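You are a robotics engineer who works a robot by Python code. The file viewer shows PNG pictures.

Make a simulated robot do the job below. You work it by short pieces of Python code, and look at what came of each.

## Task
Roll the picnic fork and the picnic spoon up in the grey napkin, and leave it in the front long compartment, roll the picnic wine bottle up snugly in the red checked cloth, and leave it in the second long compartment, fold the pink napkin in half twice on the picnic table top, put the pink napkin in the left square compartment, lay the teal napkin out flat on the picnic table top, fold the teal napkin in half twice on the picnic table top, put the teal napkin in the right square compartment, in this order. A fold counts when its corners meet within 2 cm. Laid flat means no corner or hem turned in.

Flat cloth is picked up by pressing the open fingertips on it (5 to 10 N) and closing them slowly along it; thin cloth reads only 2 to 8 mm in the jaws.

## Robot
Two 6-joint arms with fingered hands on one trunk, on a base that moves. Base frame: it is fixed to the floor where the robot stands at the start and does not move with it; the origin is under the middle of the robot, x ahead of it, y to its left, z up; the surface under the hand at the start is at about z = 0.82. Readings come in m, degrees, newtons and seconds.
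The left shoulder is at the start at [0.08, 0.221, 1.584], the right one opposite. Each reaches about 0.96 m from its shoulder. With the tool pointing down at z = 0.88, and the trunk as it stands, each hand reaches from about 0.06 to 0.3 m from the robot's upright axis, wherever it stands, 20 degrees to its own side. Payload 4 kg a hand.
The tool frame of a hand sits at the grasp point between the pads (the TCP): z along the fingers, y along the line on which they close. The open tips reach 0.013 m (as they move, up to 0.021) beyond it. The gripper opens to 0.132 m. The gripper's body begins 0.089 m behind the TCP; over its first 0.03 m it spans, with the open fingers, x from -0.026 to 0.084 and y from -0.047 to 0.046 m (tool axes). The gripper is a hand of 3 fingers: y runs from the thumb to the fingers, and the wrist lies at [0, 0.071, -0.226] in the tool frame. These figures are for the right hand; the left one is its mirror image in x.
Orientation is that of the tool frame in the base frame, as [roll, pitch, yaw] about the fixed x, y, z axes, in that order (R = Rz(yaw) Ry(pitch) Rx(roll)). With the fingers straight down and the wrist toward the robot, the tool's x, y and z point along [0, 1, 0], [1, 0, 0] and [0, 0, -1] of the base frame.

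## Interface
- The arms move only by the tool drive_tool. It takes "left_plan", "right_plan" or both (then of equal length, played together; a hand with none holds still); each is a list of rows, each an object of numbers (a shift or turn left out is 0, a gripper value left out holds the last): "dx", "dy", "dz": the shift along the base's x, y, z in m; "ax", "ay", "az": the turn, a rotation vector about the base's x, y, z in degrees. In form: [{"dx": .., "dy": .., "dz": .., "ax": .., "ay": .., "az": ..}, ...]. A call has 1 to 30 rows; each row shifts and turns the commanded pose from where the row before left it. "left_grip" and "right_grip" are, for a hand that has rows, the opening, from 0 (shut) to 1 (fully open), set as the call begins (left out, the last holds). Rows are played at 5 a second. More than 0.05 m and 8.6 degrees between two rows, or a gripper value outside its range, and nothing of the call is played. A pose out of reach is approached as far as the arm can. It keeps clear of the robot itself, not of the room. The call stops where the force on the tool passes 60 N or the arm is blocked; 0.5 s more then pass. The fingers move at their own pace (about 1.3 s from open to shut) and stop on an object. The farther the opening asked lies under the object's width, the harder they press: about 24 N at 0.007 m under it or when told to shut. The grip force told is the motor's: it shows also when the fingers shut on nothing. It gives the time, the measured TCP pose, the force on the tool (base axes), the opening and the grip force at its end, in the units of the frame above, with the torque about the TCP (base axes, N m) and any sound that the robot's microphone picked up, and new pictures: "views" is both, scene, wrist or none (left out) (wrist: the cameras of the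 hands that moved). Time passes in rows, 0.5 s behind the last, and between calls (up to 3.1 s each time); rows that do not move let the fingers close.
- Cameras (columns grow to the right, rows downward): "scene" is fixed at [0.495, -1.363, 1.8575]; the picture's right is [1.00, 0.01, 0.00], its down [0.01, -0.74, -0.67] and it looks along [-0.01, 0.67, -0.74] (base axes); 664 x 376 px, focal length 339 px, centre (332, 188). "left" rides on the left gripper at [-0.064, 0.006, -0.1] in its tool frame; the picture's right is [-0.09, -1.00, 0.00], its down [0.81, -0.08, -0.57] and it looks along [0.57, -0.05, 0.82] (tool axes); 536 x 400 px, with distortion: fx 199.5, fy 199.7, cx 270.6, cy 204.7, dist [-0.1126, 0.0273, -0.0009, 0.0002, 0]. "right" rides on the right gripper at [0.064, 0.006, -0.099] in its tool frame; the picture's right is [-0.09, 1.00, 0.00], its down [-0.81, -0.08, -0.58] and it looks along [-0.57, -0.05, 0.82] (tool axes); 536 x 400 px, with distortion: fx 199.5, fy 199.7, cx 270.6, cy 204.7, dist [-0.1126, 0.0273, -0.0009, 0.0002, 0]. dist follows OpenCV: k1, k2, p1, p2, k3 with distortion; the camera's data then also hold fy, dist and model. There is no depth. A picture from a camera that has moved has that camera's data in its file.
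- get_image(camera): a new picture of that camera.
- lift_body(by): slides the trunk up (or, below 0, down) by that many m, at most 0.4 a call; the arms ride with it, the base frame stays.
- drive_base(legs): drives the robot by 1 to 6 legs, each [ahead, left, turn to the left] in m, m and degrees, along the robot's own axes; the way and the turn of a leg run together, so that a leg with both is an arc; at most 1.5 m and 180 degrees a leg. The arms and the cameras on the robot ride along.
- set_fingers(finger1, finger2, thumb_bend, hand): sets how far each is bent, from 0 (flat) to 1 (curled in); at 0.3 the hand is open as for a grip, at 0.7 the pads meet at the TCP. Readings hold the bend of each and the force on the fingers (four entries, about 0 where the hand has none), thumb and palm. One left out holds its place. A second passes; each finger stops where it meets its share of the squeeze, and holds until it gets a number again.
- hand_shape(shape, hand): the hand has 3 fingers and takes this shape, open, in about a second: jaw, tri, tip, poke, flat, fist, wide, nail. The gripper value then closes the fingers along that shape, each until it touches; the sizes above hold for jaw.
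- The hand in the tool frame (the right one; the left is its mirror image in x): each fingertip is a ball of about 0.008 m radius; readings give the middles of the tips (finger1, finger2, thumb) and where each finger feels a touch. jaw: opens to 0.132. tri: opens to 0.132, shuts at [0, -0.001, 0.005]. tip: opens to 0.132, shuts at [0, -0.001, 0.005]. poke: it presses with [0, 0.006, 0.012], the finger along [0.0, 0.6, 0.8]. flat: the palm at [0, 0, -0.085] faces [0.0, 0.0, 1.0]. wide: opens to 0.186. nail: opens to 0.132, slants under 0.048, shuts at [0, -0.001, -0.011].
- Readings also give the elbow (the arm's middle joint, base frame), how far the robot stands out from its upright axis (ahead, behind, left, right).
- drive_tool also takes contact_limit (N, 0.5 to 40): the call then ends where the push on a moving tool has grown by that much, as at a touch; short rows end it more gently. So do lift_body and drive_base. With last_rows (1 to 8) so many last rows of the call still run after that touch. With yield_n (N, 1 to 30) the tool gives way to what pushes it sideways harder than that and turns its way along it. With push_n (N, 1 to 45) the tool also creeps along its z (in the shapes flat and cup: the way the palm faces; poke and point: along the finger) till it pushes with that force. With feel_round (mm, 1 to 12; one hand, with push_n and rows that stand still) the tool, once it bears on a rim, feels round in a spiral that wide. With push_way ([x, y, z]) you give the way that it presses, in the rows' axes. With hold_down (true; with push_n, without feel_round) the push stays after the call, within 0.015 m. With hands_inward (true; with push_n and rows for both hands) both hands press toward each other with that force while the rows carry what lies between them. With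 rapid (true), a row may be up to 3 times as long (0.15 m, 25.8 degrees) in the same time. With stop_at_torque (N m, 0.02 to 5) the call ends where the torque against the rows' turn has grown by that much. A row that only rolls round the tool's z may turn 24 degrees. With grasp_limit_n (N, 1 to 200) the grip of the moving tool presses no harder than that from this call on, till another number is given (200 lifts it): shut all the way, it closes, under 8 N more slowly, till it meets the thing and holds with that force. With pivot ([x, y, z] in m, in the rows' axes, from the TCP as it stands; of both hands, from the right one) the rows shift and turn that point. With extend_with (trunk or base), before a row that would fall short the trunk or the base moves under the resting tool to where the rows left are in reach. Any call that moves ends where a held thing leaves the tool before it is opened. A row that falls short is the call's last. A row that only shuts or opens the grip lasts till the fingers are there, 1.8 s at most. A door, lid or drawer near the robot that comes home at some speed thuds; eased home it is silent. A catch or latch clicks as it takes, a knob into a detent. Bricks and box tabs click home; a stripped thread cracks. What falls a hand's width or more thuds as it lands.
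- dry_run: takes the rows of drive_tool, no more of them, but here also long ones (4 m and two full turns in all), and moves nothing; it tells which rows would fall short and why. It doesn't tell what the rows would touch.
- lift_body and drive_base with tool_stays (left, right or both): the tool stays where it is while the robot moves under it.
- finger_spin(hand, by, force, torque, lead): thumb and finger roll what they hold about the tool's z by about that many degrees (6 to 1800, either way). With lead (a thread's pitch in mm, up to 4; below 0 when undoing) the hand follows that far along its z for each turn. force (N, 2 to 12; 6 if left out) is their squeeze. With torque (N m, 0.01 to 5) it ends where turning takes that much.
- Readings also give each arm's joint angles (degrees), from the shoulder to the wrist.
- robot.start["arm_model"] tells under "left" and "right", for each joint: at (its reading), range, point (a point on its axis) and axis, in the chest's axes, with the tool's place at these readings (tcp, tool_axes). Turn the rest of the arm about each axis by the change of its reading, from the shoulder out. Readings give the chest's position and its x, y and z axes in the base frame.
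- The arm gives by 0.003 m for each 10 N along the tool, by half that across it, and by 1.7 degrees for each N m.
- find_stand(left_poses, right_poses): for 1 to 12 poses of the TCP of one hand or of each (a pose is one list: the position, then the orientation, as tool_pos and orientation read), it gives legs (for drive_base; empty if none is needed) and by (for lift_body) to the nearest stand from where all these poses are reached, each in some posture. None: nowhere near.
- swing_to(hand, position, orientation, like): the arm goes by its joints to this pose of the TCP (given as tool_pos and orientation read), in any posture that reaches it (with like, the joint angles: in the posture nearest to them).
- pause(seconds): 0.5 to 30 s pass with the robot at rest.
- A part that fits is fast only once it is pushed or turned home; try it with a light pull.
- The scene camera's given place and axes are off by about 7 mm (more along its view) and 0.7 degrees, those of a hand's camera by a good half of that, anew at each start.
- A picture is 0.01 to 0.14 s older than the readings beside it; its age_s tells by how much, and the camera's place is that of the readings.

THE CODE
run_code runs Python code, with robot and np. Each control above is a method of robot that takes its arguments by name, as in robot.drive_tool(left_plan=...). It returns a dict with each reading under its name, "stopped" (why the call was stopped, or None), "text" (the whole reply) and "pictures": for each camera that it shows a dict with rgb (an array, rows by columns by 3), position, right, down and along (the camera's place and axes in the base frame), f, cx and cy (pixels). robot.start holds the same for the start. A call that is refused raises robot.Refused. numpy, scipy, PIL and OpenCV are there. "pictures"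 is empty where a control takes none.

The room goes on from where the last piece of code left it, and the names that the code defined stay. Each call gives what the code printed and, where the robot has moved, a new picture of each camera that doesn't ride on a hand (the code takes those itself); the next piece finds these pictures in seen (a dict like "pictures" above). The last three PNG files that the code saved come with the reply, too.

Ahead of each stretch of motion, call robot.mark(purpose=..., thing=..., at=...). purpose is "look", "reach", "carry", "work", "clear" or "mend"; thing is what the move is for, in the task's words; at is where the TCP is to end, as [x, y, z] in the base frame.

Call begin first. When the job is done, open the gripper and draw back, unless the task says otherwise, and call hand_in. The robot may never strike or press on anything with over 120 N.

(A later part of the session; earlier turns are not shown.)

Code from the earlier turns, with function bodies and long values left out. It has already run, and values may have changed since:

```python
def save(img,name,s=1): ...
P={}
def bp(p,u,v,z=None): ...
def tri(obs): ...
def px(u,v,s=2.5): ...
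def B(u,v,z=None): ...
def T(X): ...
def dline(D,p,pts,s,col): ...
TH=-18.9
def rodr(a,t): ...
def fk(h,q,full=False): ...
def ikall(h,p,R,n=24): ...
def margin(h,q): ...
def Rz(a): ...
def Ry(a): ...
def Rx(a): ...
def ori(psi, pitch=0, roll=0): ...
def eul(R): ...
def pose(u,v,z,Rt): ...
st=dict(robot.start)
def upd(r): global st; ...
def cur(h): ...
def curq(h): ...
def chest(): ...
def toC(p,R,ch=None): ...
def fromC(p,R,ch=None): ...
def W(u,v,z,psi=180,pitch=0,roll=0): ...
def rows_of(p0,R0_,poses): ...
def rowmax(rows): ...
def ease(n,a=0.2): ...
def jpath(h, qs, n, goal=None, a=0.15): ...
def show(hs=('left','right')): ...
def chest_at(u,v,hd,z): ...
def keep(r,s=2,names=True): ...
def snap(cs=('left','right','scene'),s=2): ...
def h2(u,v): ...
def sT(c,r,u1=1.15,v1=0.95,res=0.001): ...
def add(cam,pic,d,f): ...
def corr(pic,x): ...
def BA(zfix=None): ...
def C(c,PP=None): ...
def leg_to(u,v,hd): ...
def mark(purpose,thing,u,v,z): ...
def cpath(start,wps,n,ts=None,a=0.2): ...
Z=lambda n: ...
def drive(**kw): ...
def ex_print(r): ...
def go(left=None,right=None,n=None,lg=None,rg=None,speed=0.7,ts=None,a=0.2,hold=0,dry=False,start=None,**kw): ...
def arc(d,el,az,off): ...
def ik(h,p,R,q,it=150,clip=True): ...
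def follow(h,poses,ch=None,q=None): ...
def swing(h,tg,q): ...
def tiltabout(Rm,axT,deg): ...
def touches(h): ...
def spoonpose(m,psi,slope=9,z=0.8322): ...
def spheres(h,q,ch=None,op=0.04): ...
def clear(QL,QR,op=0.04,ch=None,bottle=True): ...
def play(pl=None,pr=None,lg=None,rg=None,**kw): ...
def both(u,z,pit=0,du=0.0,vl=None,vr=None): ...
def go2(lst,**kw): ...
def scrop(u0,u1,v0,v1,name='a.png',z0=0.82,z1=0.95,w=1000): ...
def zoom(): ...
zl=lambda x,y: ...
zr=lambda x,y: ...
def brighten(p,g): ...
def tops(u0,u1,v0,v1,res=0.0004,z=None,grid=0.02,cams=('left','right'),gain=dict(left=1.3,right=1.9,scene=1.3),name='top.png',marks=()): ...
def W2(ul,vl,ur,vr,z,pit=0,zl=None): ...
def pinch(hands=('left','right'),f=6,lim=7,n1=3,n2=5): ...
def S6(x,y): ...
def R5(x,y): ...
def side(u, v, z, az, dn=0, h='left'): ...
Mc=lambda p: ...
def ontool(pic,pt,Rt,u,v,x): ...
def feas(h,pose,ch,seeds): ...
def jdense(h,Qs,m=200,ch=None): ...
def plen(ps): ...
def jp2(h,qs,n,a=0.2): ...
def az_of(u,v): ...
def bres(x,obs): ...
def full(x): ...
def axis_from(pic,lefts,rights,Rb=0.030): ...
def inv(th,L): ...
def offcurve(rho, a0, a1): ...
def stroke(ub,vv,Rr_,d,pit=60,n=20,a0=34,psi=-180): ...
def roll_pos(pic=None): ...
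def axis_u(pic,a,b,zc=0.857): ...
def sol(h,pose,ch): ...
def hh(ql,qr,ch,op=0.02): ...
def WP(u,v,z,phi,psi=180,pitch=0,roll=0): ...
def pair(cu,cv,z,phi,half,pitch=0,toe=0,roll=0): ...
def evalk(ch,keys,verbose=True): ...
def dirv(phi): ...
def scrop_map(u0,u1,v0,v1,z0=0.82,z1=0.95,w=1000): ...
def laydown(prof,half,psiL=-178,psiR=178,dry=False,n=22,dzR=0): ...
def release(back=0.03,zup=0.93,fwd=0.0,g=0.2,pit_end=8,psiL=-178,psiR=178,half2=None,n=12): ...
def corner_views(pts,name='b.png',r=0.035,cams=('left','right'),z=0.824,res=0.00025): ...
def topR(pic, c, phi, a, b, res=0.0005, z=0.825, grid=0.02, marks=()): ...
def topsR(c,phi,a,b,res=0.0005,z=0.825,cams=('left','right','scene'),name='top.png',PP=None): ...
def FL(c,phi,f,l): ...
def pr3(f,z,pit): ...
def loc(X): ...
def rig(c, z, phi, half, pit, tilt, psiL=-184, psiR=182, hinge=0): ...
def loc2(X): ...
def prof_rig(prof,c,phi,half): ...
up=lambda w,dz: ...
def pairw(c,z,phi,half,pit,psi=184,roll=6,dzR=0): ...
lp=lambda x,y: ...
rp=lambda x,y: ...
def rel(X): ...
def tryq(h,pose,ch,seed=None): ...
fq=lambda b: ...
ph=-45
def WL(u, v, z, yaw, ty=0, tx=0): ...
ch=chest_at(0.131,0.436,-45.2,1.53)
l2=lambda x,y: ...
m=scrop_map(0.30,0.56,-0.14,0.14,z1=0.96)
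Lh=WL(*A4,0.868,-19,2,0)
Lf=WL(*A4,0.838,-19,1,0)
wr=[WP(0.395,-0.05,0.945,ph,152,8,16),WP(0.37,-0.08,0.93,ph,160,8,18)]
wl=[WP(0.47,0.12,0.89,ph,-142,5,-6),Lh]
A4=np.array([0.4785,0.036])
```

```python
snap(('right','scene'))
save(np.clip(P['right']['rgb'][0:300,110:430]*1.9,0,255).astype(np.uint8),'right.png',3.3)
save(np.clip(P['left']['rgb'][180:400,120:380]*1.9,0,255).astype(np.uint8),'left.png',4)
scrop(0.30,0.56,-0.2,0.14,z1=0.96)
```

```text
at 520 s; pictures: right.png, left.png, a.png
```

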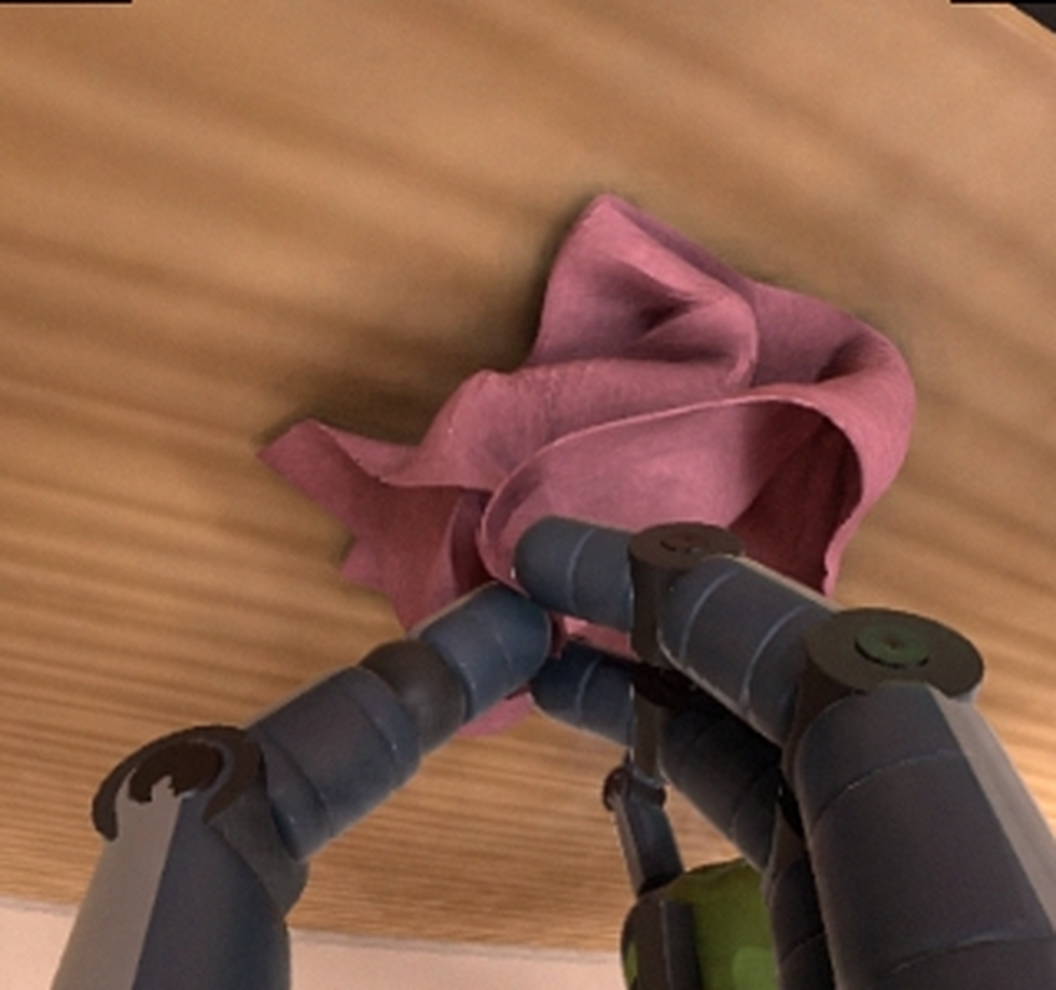

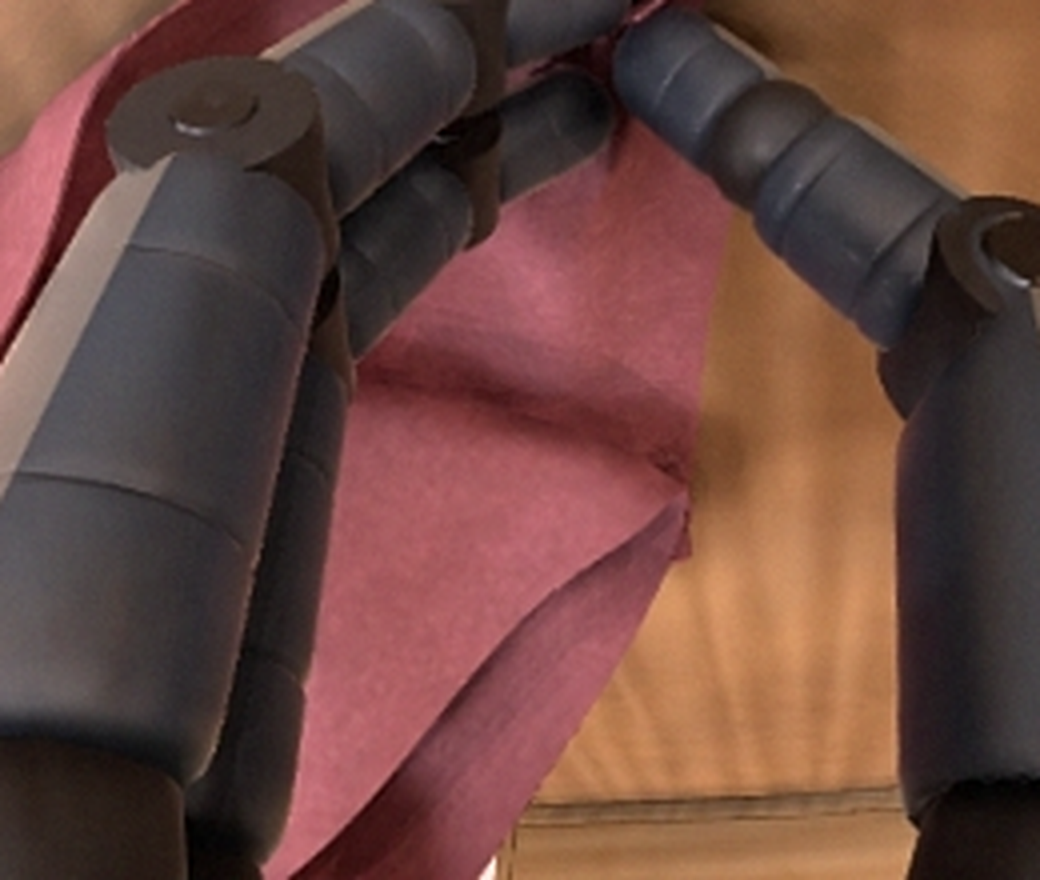

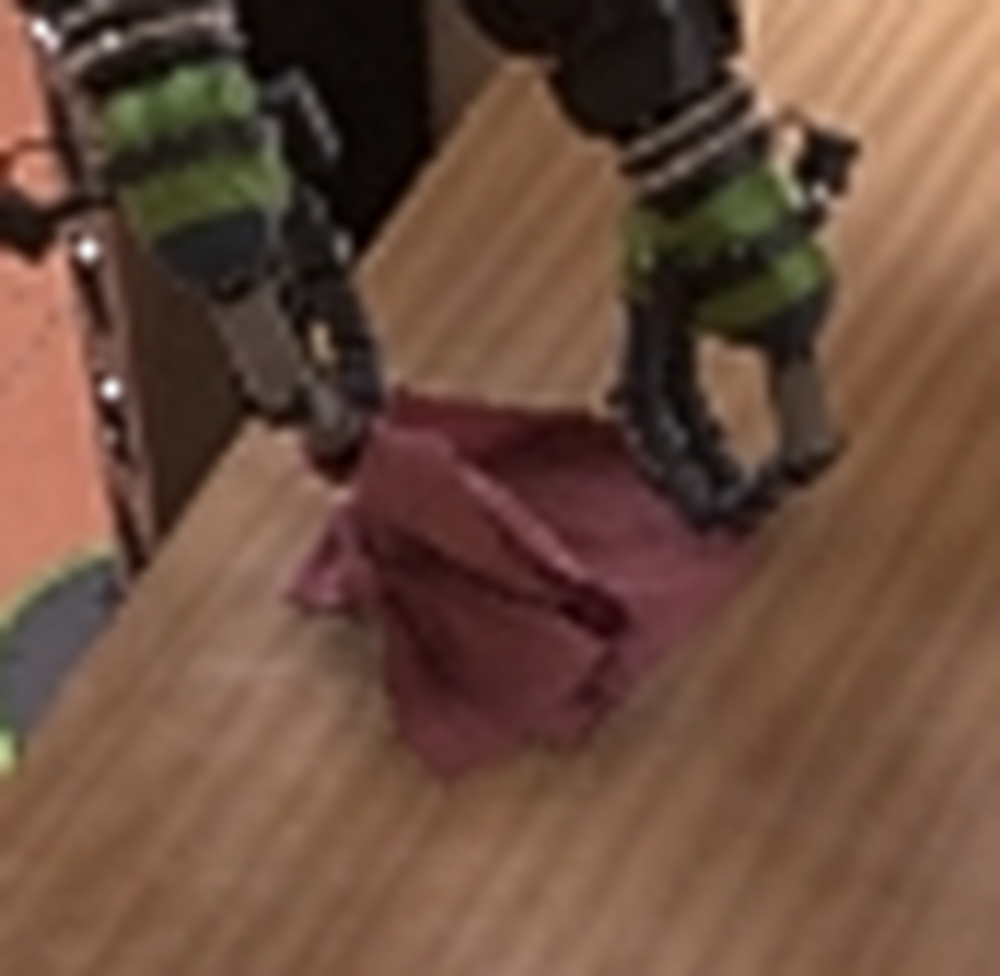

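```python
b0=np.array([0.131,0.436])
def PR(x,y,z,psi,pit=0,roll=0):return WP(*FL(b0,ph,x,y),z,ph,psi,pit,roll)
def relb(h):
    p=T(cur(h)[0]);d=dirv(ph);return np.round([(p[:2]-b0)@d,(p[:2]-b0)@[-d[1],d[0]],p[2]],3)
print(relb('left'),relb('right'))
wl=[PR(0.53,-0.025,0.87,-155,3,-4),PR(0.54,0.05,0.99,-162,7,-12),PR(0.56,0.13,1.19,-168,10,-18)]
wr=[PR(0.53,-0.195,0.94,162,8,18),PR(0.54,-0.18,1.02,165,9,18),PR(0.56,-0.145,1.19,168,10,18)]
evalk(ch,list(zip(wl,wr)))
mark('mend','pink napkin',*FL(b0,ph,0.56,0.13),1.19)
go(wl,wr,n=18,lg=0,rg=0,grasp_limit_n=14,ts=[0,1,2.6,5])
show();snap()
scrop(0.36,0.66,-0.14,0.2,z1=1.22)
```

```text
[ 0.53  -0.038  0.835] [ 0.531 -0.196  0.928]
     [-35, 13, 70, -37, -62, -106] [3, -5, 100, 4, -51, -158] hh 0.094
     [-22, 2, 102, -20, -64, -132] [1, -3, 111, 4, -62, -158] hh 0.175
     [-6, 11, 125, -1, -88, -153] [-4, 11, 125, 1, -88, -155] hh 0.225
left uvz [0.621 0.133 1.189] z-ax [-0.09 -0.33 -0.94] y-ax [-0.86  0.51 -0.09] F [-0.  -1.2  0. ] open 0.0001 grip 14.5 q [  -6.   11.  126.   -1.  -88. -154.] ff [0.0, 0.1, 0.0, 0.0, 0.0, 0.0]
right uvz [ 0.425 -0.062  1.192] z-ax [ 0.33  0.1  -0.94] y-ax [-0.51  0.86 -0.09] F [ 1.3 -0.2 -0.5] open 0.0018 grip 13.9 q [  -4.   12.  126.    1.  -89. -155.] ff [0.1, 0.1, 0.0, 0.1, 0.1, 0.1]
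t 523.9 stopped None base [0.131 0.436] -45.2 chest z 1.5305
at 526 s; pictures: scene, left.png, right.png, a.png
```

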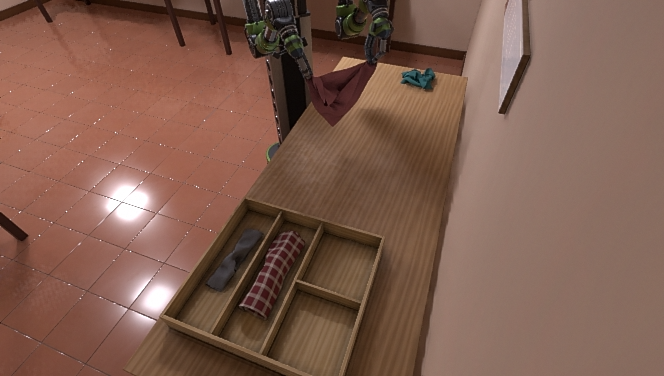

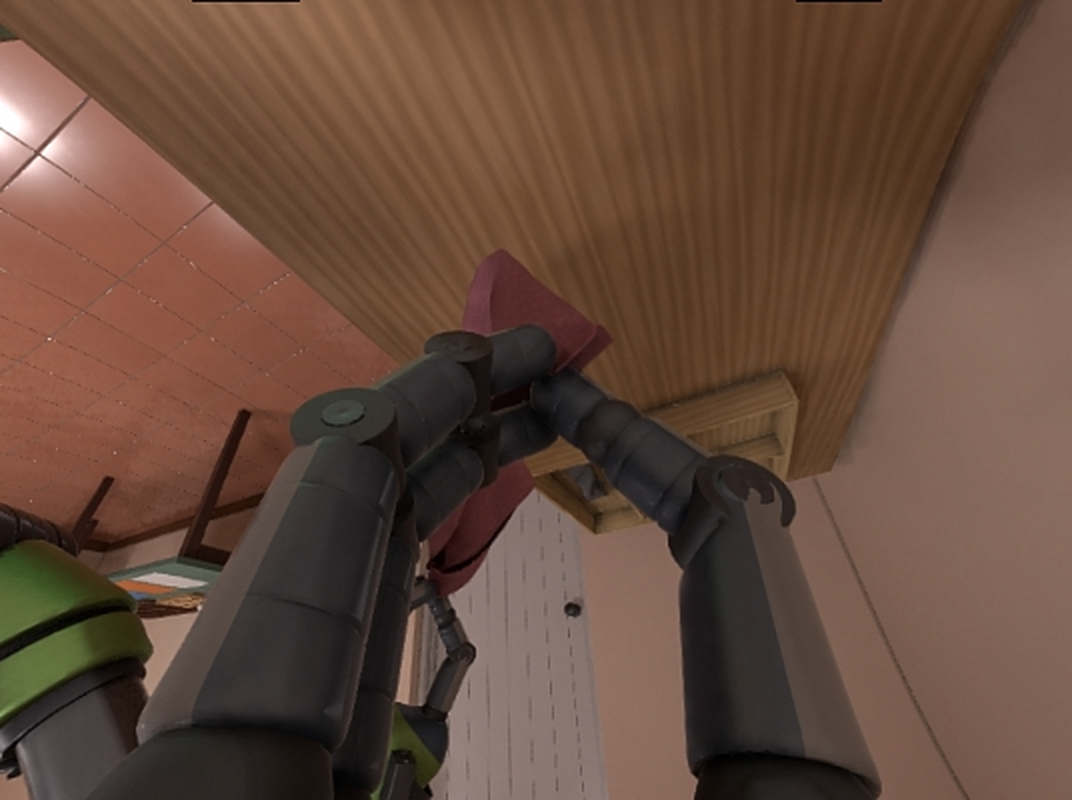

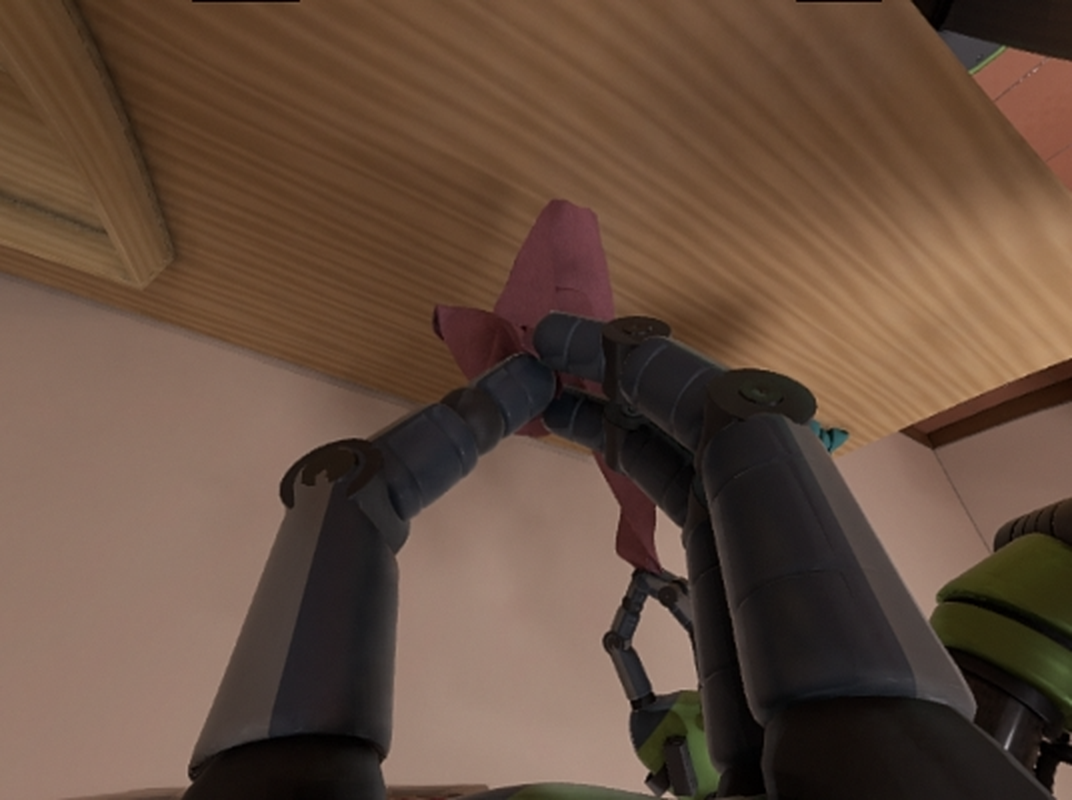

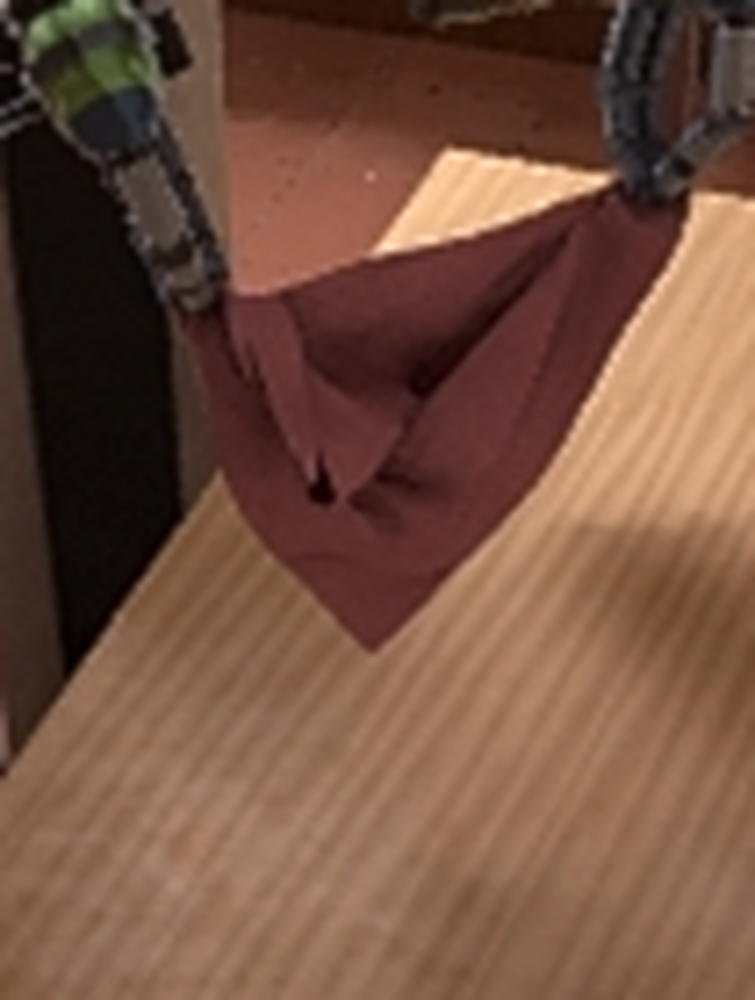

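```python
m=scrop_map(0.36,0.66,-0.14,0.2,z1=1.22)
def relX(X):
    p=T(X);d=dirv(ph);return np.round([(p[:2]-b0)@d,(p[:2]-b0)@[-d[1],d[0]],p[2]],3)
X,e=tri([(C('left'),*h2(500,250)),(C('right'),*h2(556,200)),(C('scene'),*m(373,652))]);print(relX(X),np.round(e,4))
wl=[PR(0.635,0.085,1.15,-168,10,-16),PR(0.625,0.095,1.07,-168,12,-14),PR(0.56,0.135,0.965,-166,16,-12),PR(0.485,0.17,0.885,-164,20,-10)]
wr=[PR(0.605,-0.185,1.15,168,10,18),PR(0.57,-0.175,1.07,167,12,16),PR(0.48,-0.13,0.965,165,17,12),PR(0.39,-0.09,0.885,163,22,8)]
evalk(ch,list(zip(wl,wr)))
print(fq(tryq('right',PR(0.60,-0.07,0.836,186,0,0),ch)))
```

```text
[ 0.582 -0.036  0.903] [0.03  0.025 0.03 ]
     [-12, 19, 107, -6, -77, -149] [2, 13, 114, 6, -79, -160] hh 0.222
     [-12, 11, 102, -9, -64, -148] [-1, 2, 114, 2, -65, -158] hh 0.221
     [-10, -4, 102, -14, -45, -143] [-14, -16, 112, -20, -45, -135] hh 0.207
     [-8, -16, 98, -27, -27, -130] [-38, -25, 103, -59, -46, -88] hh 0.181
[-18, 18, 57, -13, -37, -161]
at 526 s; pictures: none, as the robot has not moved
```

```python
wl=[PR(0.635,0.085,1.15,-168,10,-16),PR(0.63,0.09,1.075,-168,11,-14),PR(0.57,0.135,0.97,-166,13,-12),PR(0.50,0.175,0.89,-164,14,-10)]
wr=[PR(0.61,-0.185,1.15,168,10,18),PR(0.58,-0.18,1.075,168,11,16),PR(0.49,-0.135,0.97,168,13,14),PR(0.40,-0.09,0.885,168,14,12)]
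evalk(ch,list(zip(wl,wr))[-1:])
mark('mend','pink napkin',*FL(b0,ph,0.40,-0.09),0.885)
go(wl,wr,n=18,lg=0,rg=0,a=0.15)
snap(('scene',));scrop(0.28,0.70,-0.16,0.24,z1=0.92)
show();snap(('left','right'))
```

```text
[-6, -12, 97, -15, -35, -143] [-28, -23, 105, -36, -39, -114] hh 0.209
left uvz [0.607 0.206 0.889] z-ax [ 0.06 -0.29 -0.95] y-ax [-0.88  0.43 -0.19] F [-0.2 -0.4 -1.4] open 0.0001 grip 14.3 q [  -6.  -12.   98.  -16.  -35. -143.] ff [0.0, 0.0, 0.0, 0.0, 0.0, 0.0]
right uvz [0.351 0.089 0.884] z-ax [ 0.32 -0.03 -0.95] y-ax [-0.5   0.85 -0.19] F [0.1 0.1 0.1] open 0.0018 grip 13.9 q [ -28.  -23.  105.  -36.  -38. -114.] ff [0.0, 0.0, 0.0, 0.0, 0.0, 0.0]
t 529.8 stopped None base [0.131 0.436] -45.2 chest z 1.5312
at 531 s; pictures: scene, a.png, left.png, right.png
```

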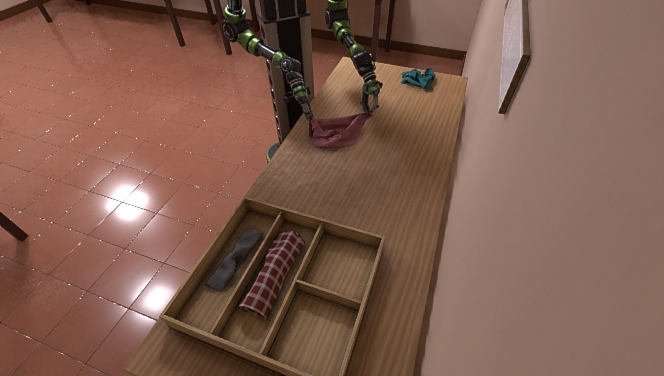

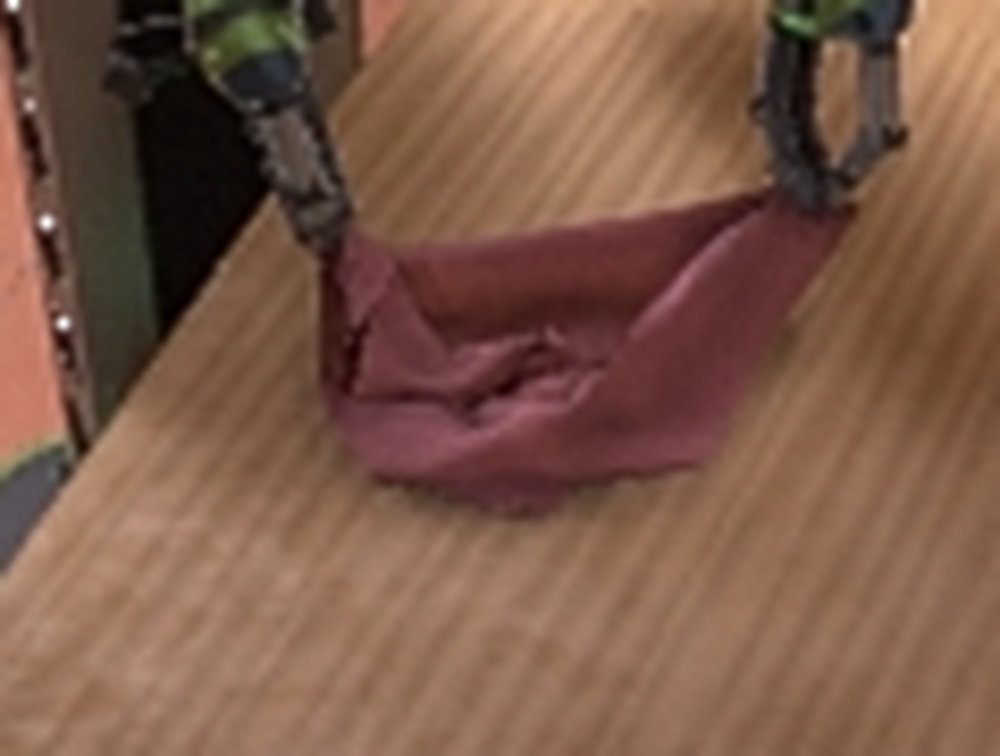

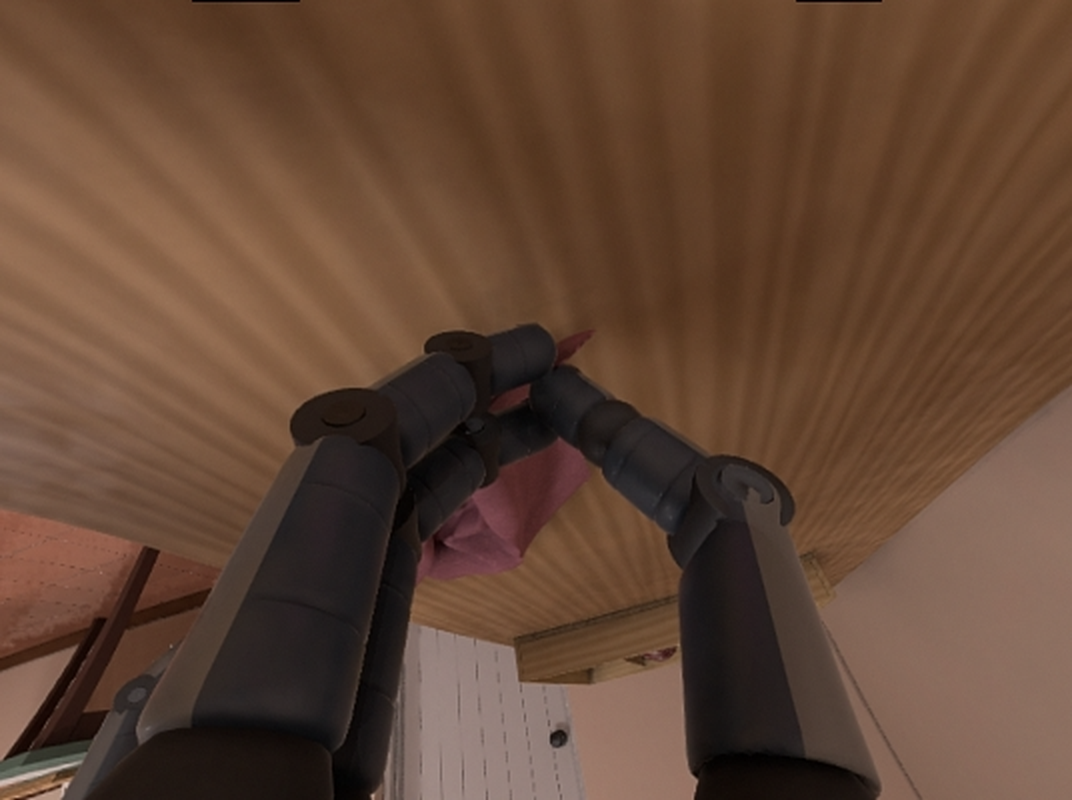

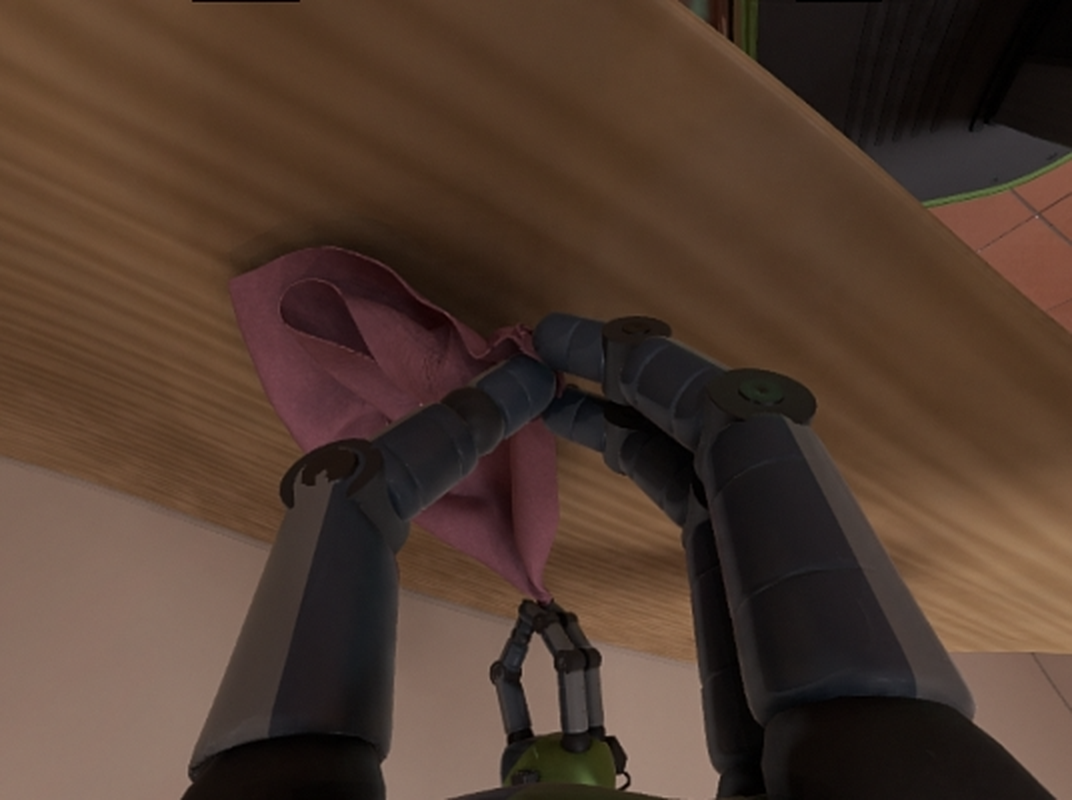

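```python
wl=[PR(0.545,0.16,0.99,-166,10,-12),PR(0.625,0.135,1.025,-166,8,-12),PR(0.695,0.115,0.97,-166,8,-12)]
wr=[PR(0.45,-0.105,0.985,168,9,14),PR(0.54,-0.135,1.02,166,6,14),PR(0.63,-0.16,0.955,162,4,14)]
evalk(ch,list(zip(wl,wr)))
mark('mend','pink napkin',*FL(b0,ph,0.63,-0.16),0.955)
go(wl,wr,n=14,lg=0,rg=0,a=0.15)
show();snap();scrop(0.28,0.72,-0.2,0.2,z1=0.98)
```

```text
[-5, -3, 107, -6, -56, -153] [-17, -16, 118, -13, -56, -142] hh 0.222
     [-7, 11, 96, -7, -62, -152] [-8, 0, 110, -5, -65, -152] hh 0.225
     [-9, 22, 72, -9, -48, -148] [-4, 13, 83, -4, -55, -152] hh 0.222
left uvz [0.704 0.026 0.97 ] z-ax [-0.05 -0.25 -0.97] y-ax [-0.87  0.49 -0.08] F [-0.4 -0.8 -0.1] open 0.0001 grip 14.2 q [  -8.   21.   73.   -9.  -49. -149.] ff [0.0, 0.0, 0.1, 0.0, 0.0, 0.0]
right uvz [ 0.465 -0.123  0.956] z-ax [ 0.22  0.12 -0.97] y-ax [-0.44  0.9   0.01] F [ 0.1  0.6 -0.7] open 0.0018 grip 14.3 q [  -4.   13.   84.   -5.  -55. -151.] ff [0.1, 0.0, 0.0, 0.1, 0.1, 0.0]
t 535.0 stopped None base [0.131 0.436] -45.2 chest z 1.5297
at 536 s; pictures: scene, left.png, right.png, a.png
```

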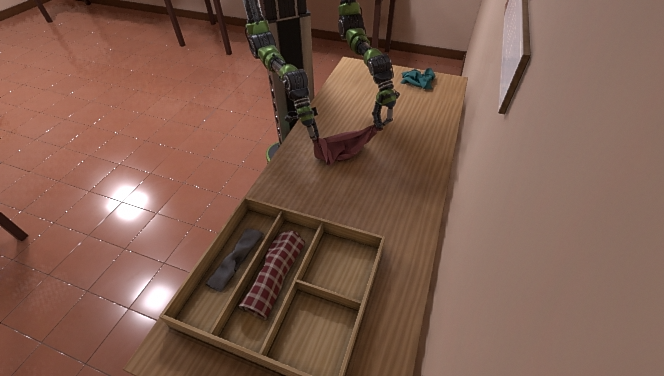

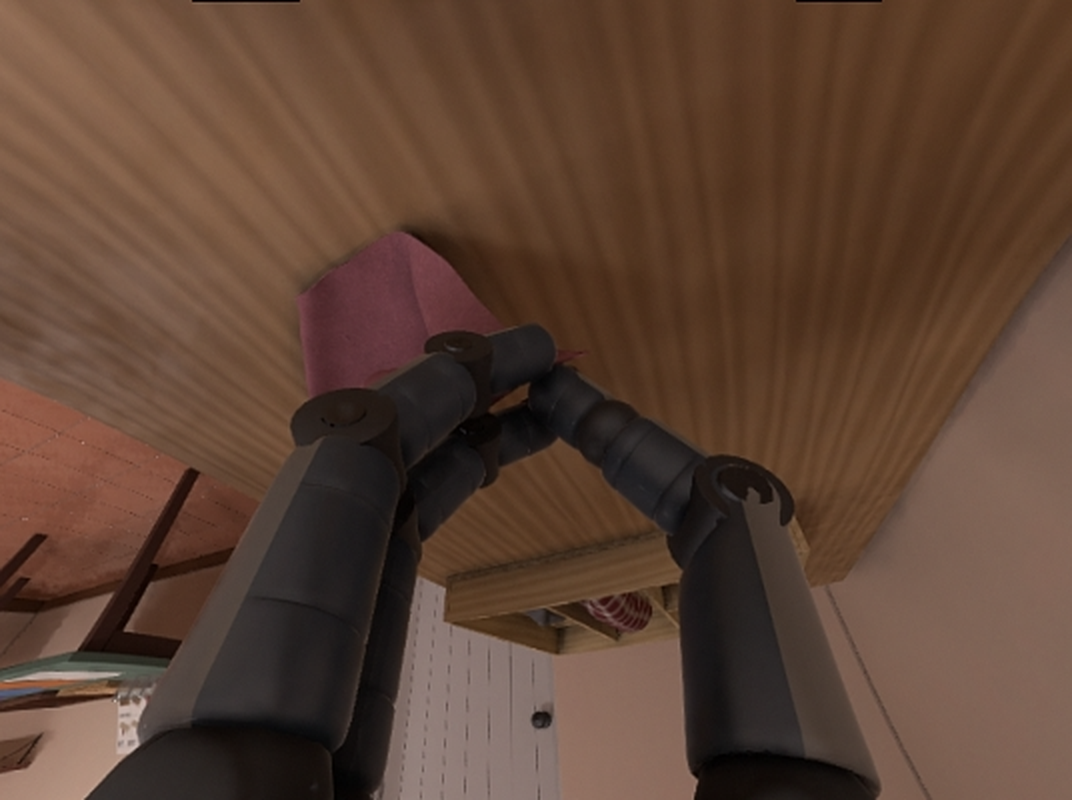

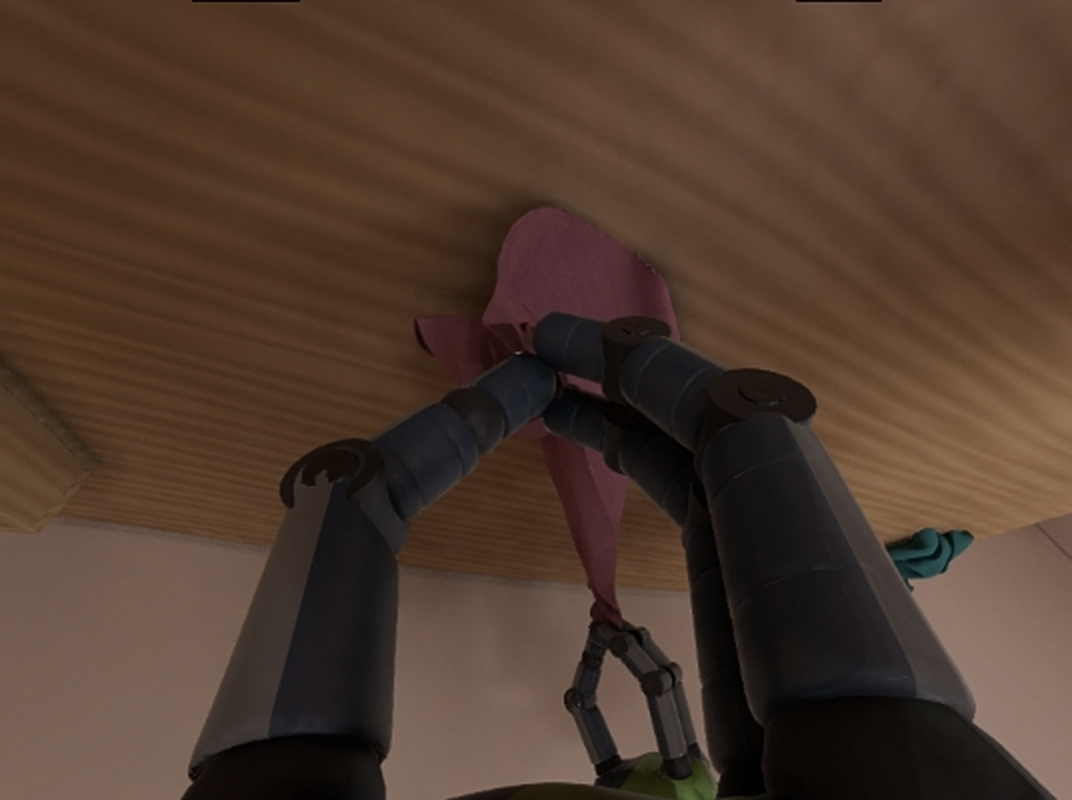

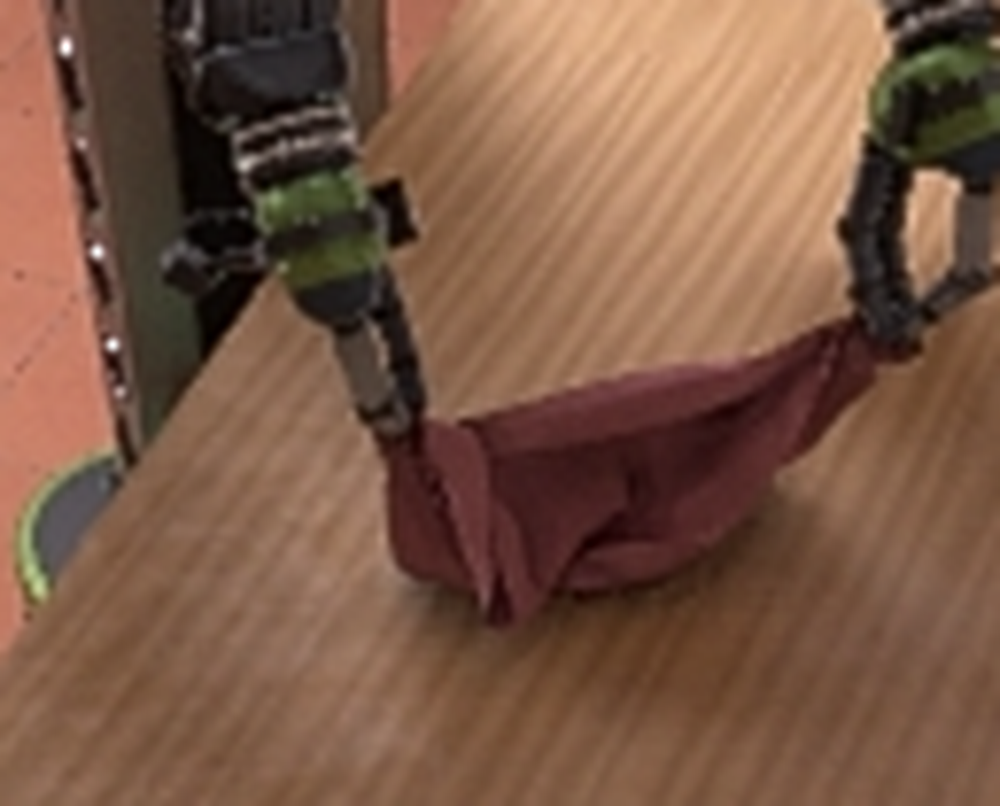

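```python
tops(0.36,0.70,-0.16,0.18,res=0.0005,z=0.823,cams=('left','right'),name='top.png',gain=dict(left=1.8,right=2.3))
for c,q in(('left',(298,298)),('left',(400,232)),('right',(665,275)),('right',(545,208))):print(c,q,T(bp(C(c),*h2(*q),0.823)).round(3),relX(bp(C(c),*h2(*q),0.823)))
```

```text
left (298, 298) [0.545 0.04  0.823] [0.572 0.013 0.823]
left (400, 232) [0.632 0.044 0.823] [0.632 0.077 0.823]
right (665, 275) [ 0.476 -0.035  0.823] [ 0.577 -0.089  0.823]
right (545, 208) [ 0.465 -0.118  0.823] [ 0.627 -0.156  0.823]
at 536 s; pictures: top.png
```

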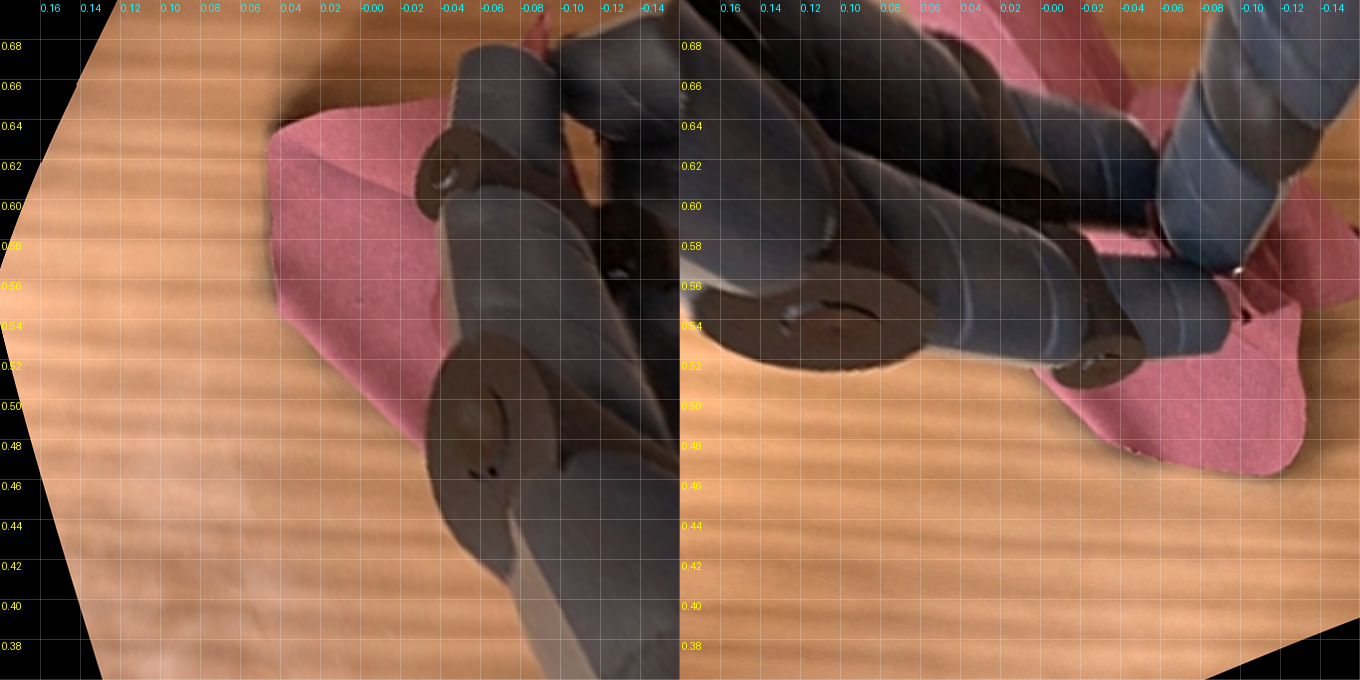

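```python
mark('mend','pink napkin',0.475,-0.32,0.956)
r=upd(robot.drive_base(legs=[leg_to(0.14,0.24,-45)]));print(r['stopped'])
x,y,h=st['robot x, y, heading'];b0=T([x,y,0])[:2];ph=h-TH;ch=chest_at(*b0,ph,st['chest position'][2])
show();snap();scrop(0.36,0.76,-0.42,0.05,z1=0.98)
tops(0.36,0.70,-0.32,0.04,res=0.0005,z=0.823,cams=('left','right'),name='top.png',gain=dict(left=1.8,right=2.3))
```

```text
None
left uvz [ 0.711 -0.168  0.97 ] z-ax [-0.05 -0.25 -0.97] y-ax [-0.87  0.49 -0.08] F [-0.3 -0.  -0.7] open 0.0001 grip 14.1 q [  -8.   21.   73.   -9.  -49. -149.] ff [0.1, 0.1, 0.0, 0.1, 0.0, 0.0]
right uvz [ 0.474 -0.319  0.956] z-ax [ 0.21  0.12 -0.97] y-ax [-0.45  0.89  0.01] F [-0.1 -0.3  0. ] open 0.0018 grip 14.2 q [  -4.   13.   84.   -5.  -55. -151.] ff [0.1, 0.0, 0.0, 0.0, 0.0, 0.0]
t 538.8 stopped None base [0.138 0.24 ] -45.3 chest z 1.5306
at 540 s; pictures: scene, right.png, a.png, top.png
```

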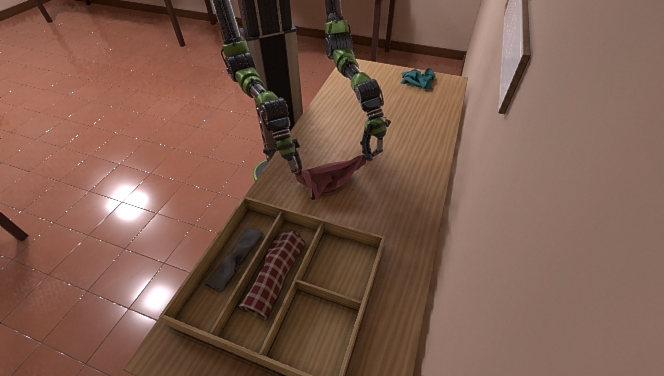

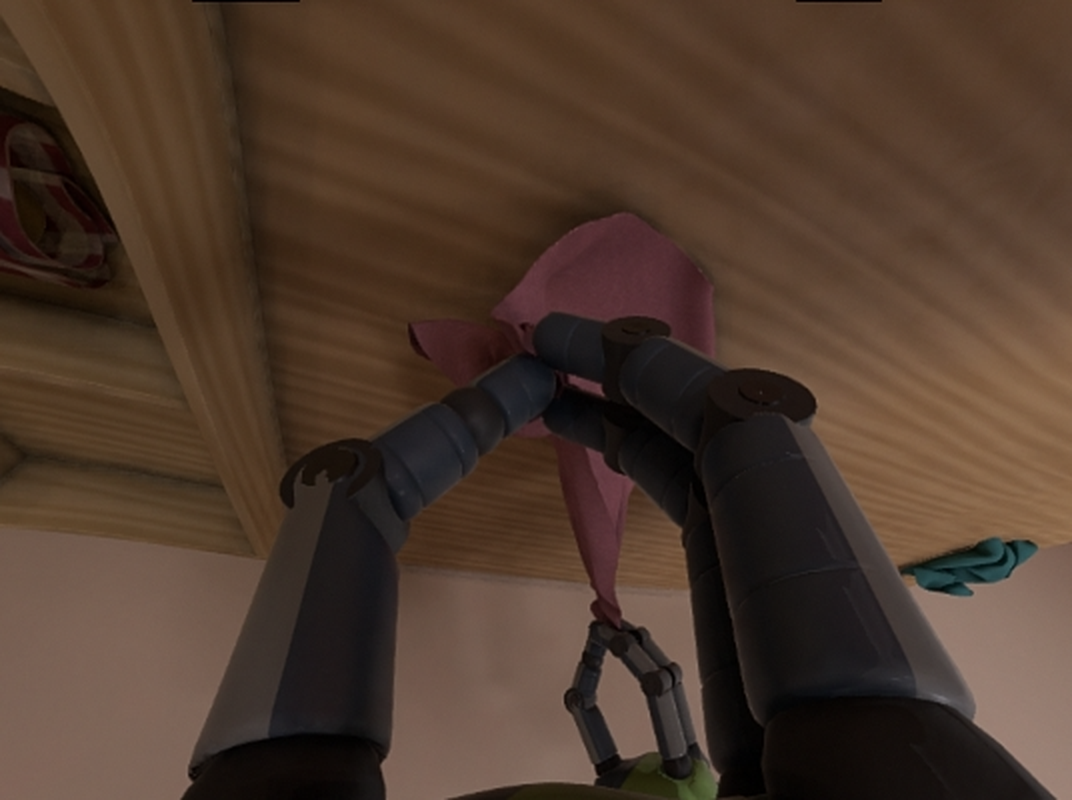

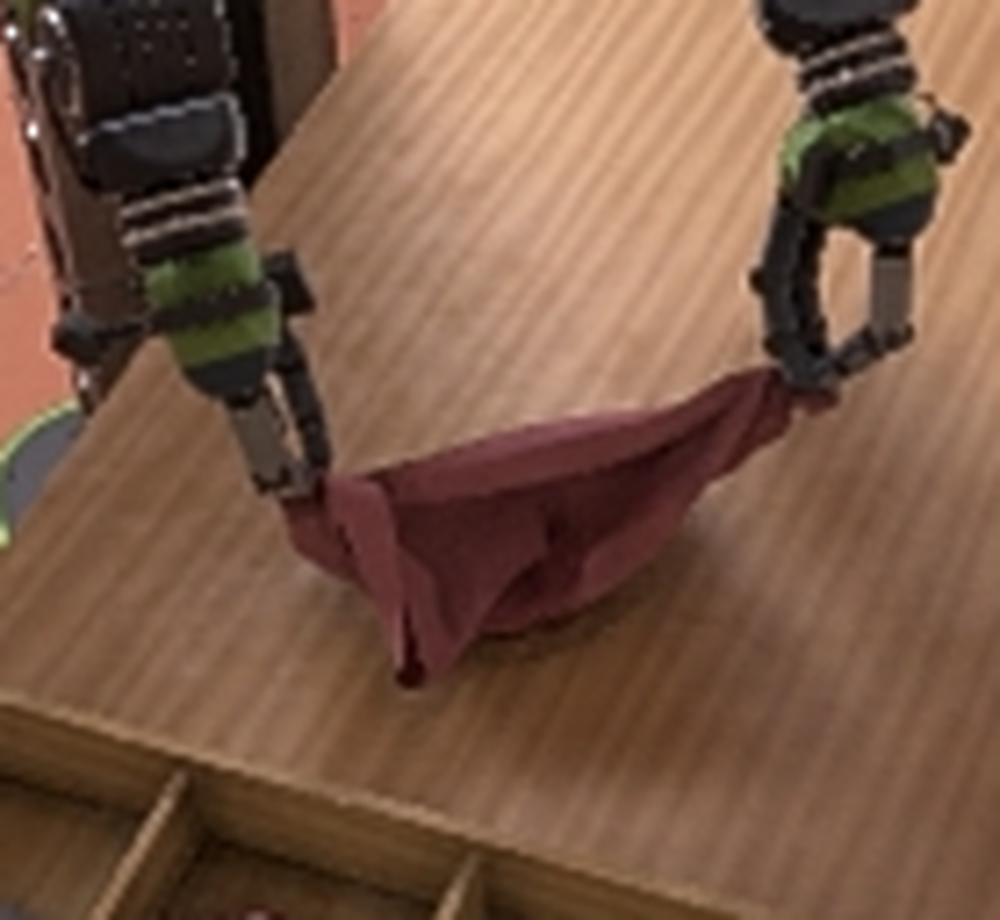

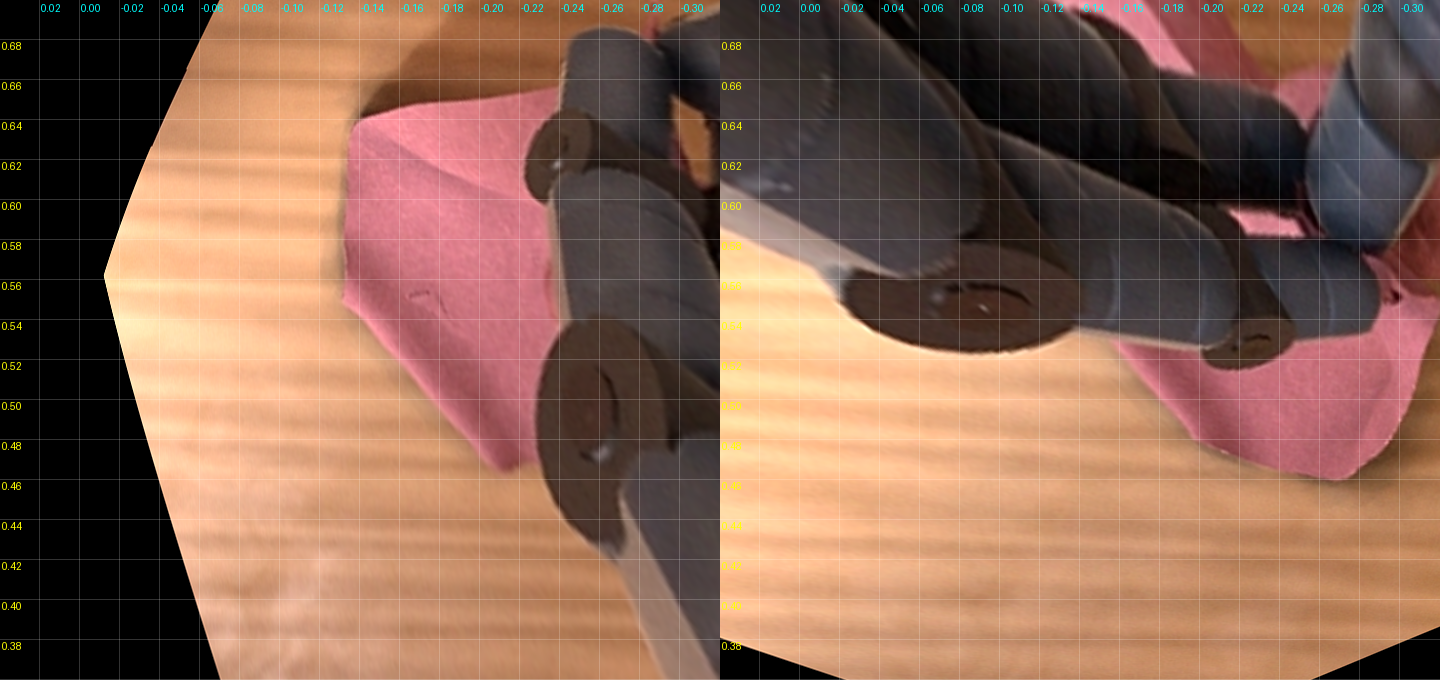

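```python
print(relb('left'),relb('right'))
wl=[PR(0.70,0.10,1.06,-167,10,-14),PR(0.70,0.075,1.165,-168,12,-16)]
wr=[PR(0.635,-0.175,1.05,165,8,15),PR(0.63,-0.20,1.165,168,12,16)]
evalk(ch,list(zip(wl,wr)))
mark('mend','pink napkin',*FL(b0,ph,0.63,-0.20),1.165)
go(wl,wr,n=10,lg=0,rg=0)
show();snap();scrop(0.36,0.76,-0.42,-0.1,z1=1.2)
```

```text
[0.693 0.12  0.97 ] [ 0.634 -0.154  0.956]
     [-10, 23, 84, -7, -59, -149] [-1, 13, 98, 0, -65, -157] hh 0.229
     [-12, 27, 95, -7, -72, -149] [3, 17, 112, 5, -78, -161] hh 0.229
left uvz [ 0.684 -0.205  1.165] z-ax [-0.05 -0.34 -0.94] y-ax [-0.85  0.5  -0.13] F [-0.6 -0.4  0. ] open 0.0001 grip 14.0 q [ -12.   27.   96.   -7.  -73. -149.] ff [0.0, 0.1, 0.0, 0.0, 0.0, 0.0]
right uvz [ 0.439 -0.346  1.165] z-ax [ 0.34  0.04 -0.94] y-ax [-0.49  0.86 -0.14] F [0.2 0.4 0.3] open 0.0018 grip 14.1 q [   3.   16.  113.    5.  -78. -161.] ff [0.0, 0.1, 0.1, 0.0, 0.1, 0.0]
t 543.1 stopped None base [0.138 0.24 ] -45.3 chest z 1.5304
at 544 s; pictures: scene, left.png, right.png, a.png
```

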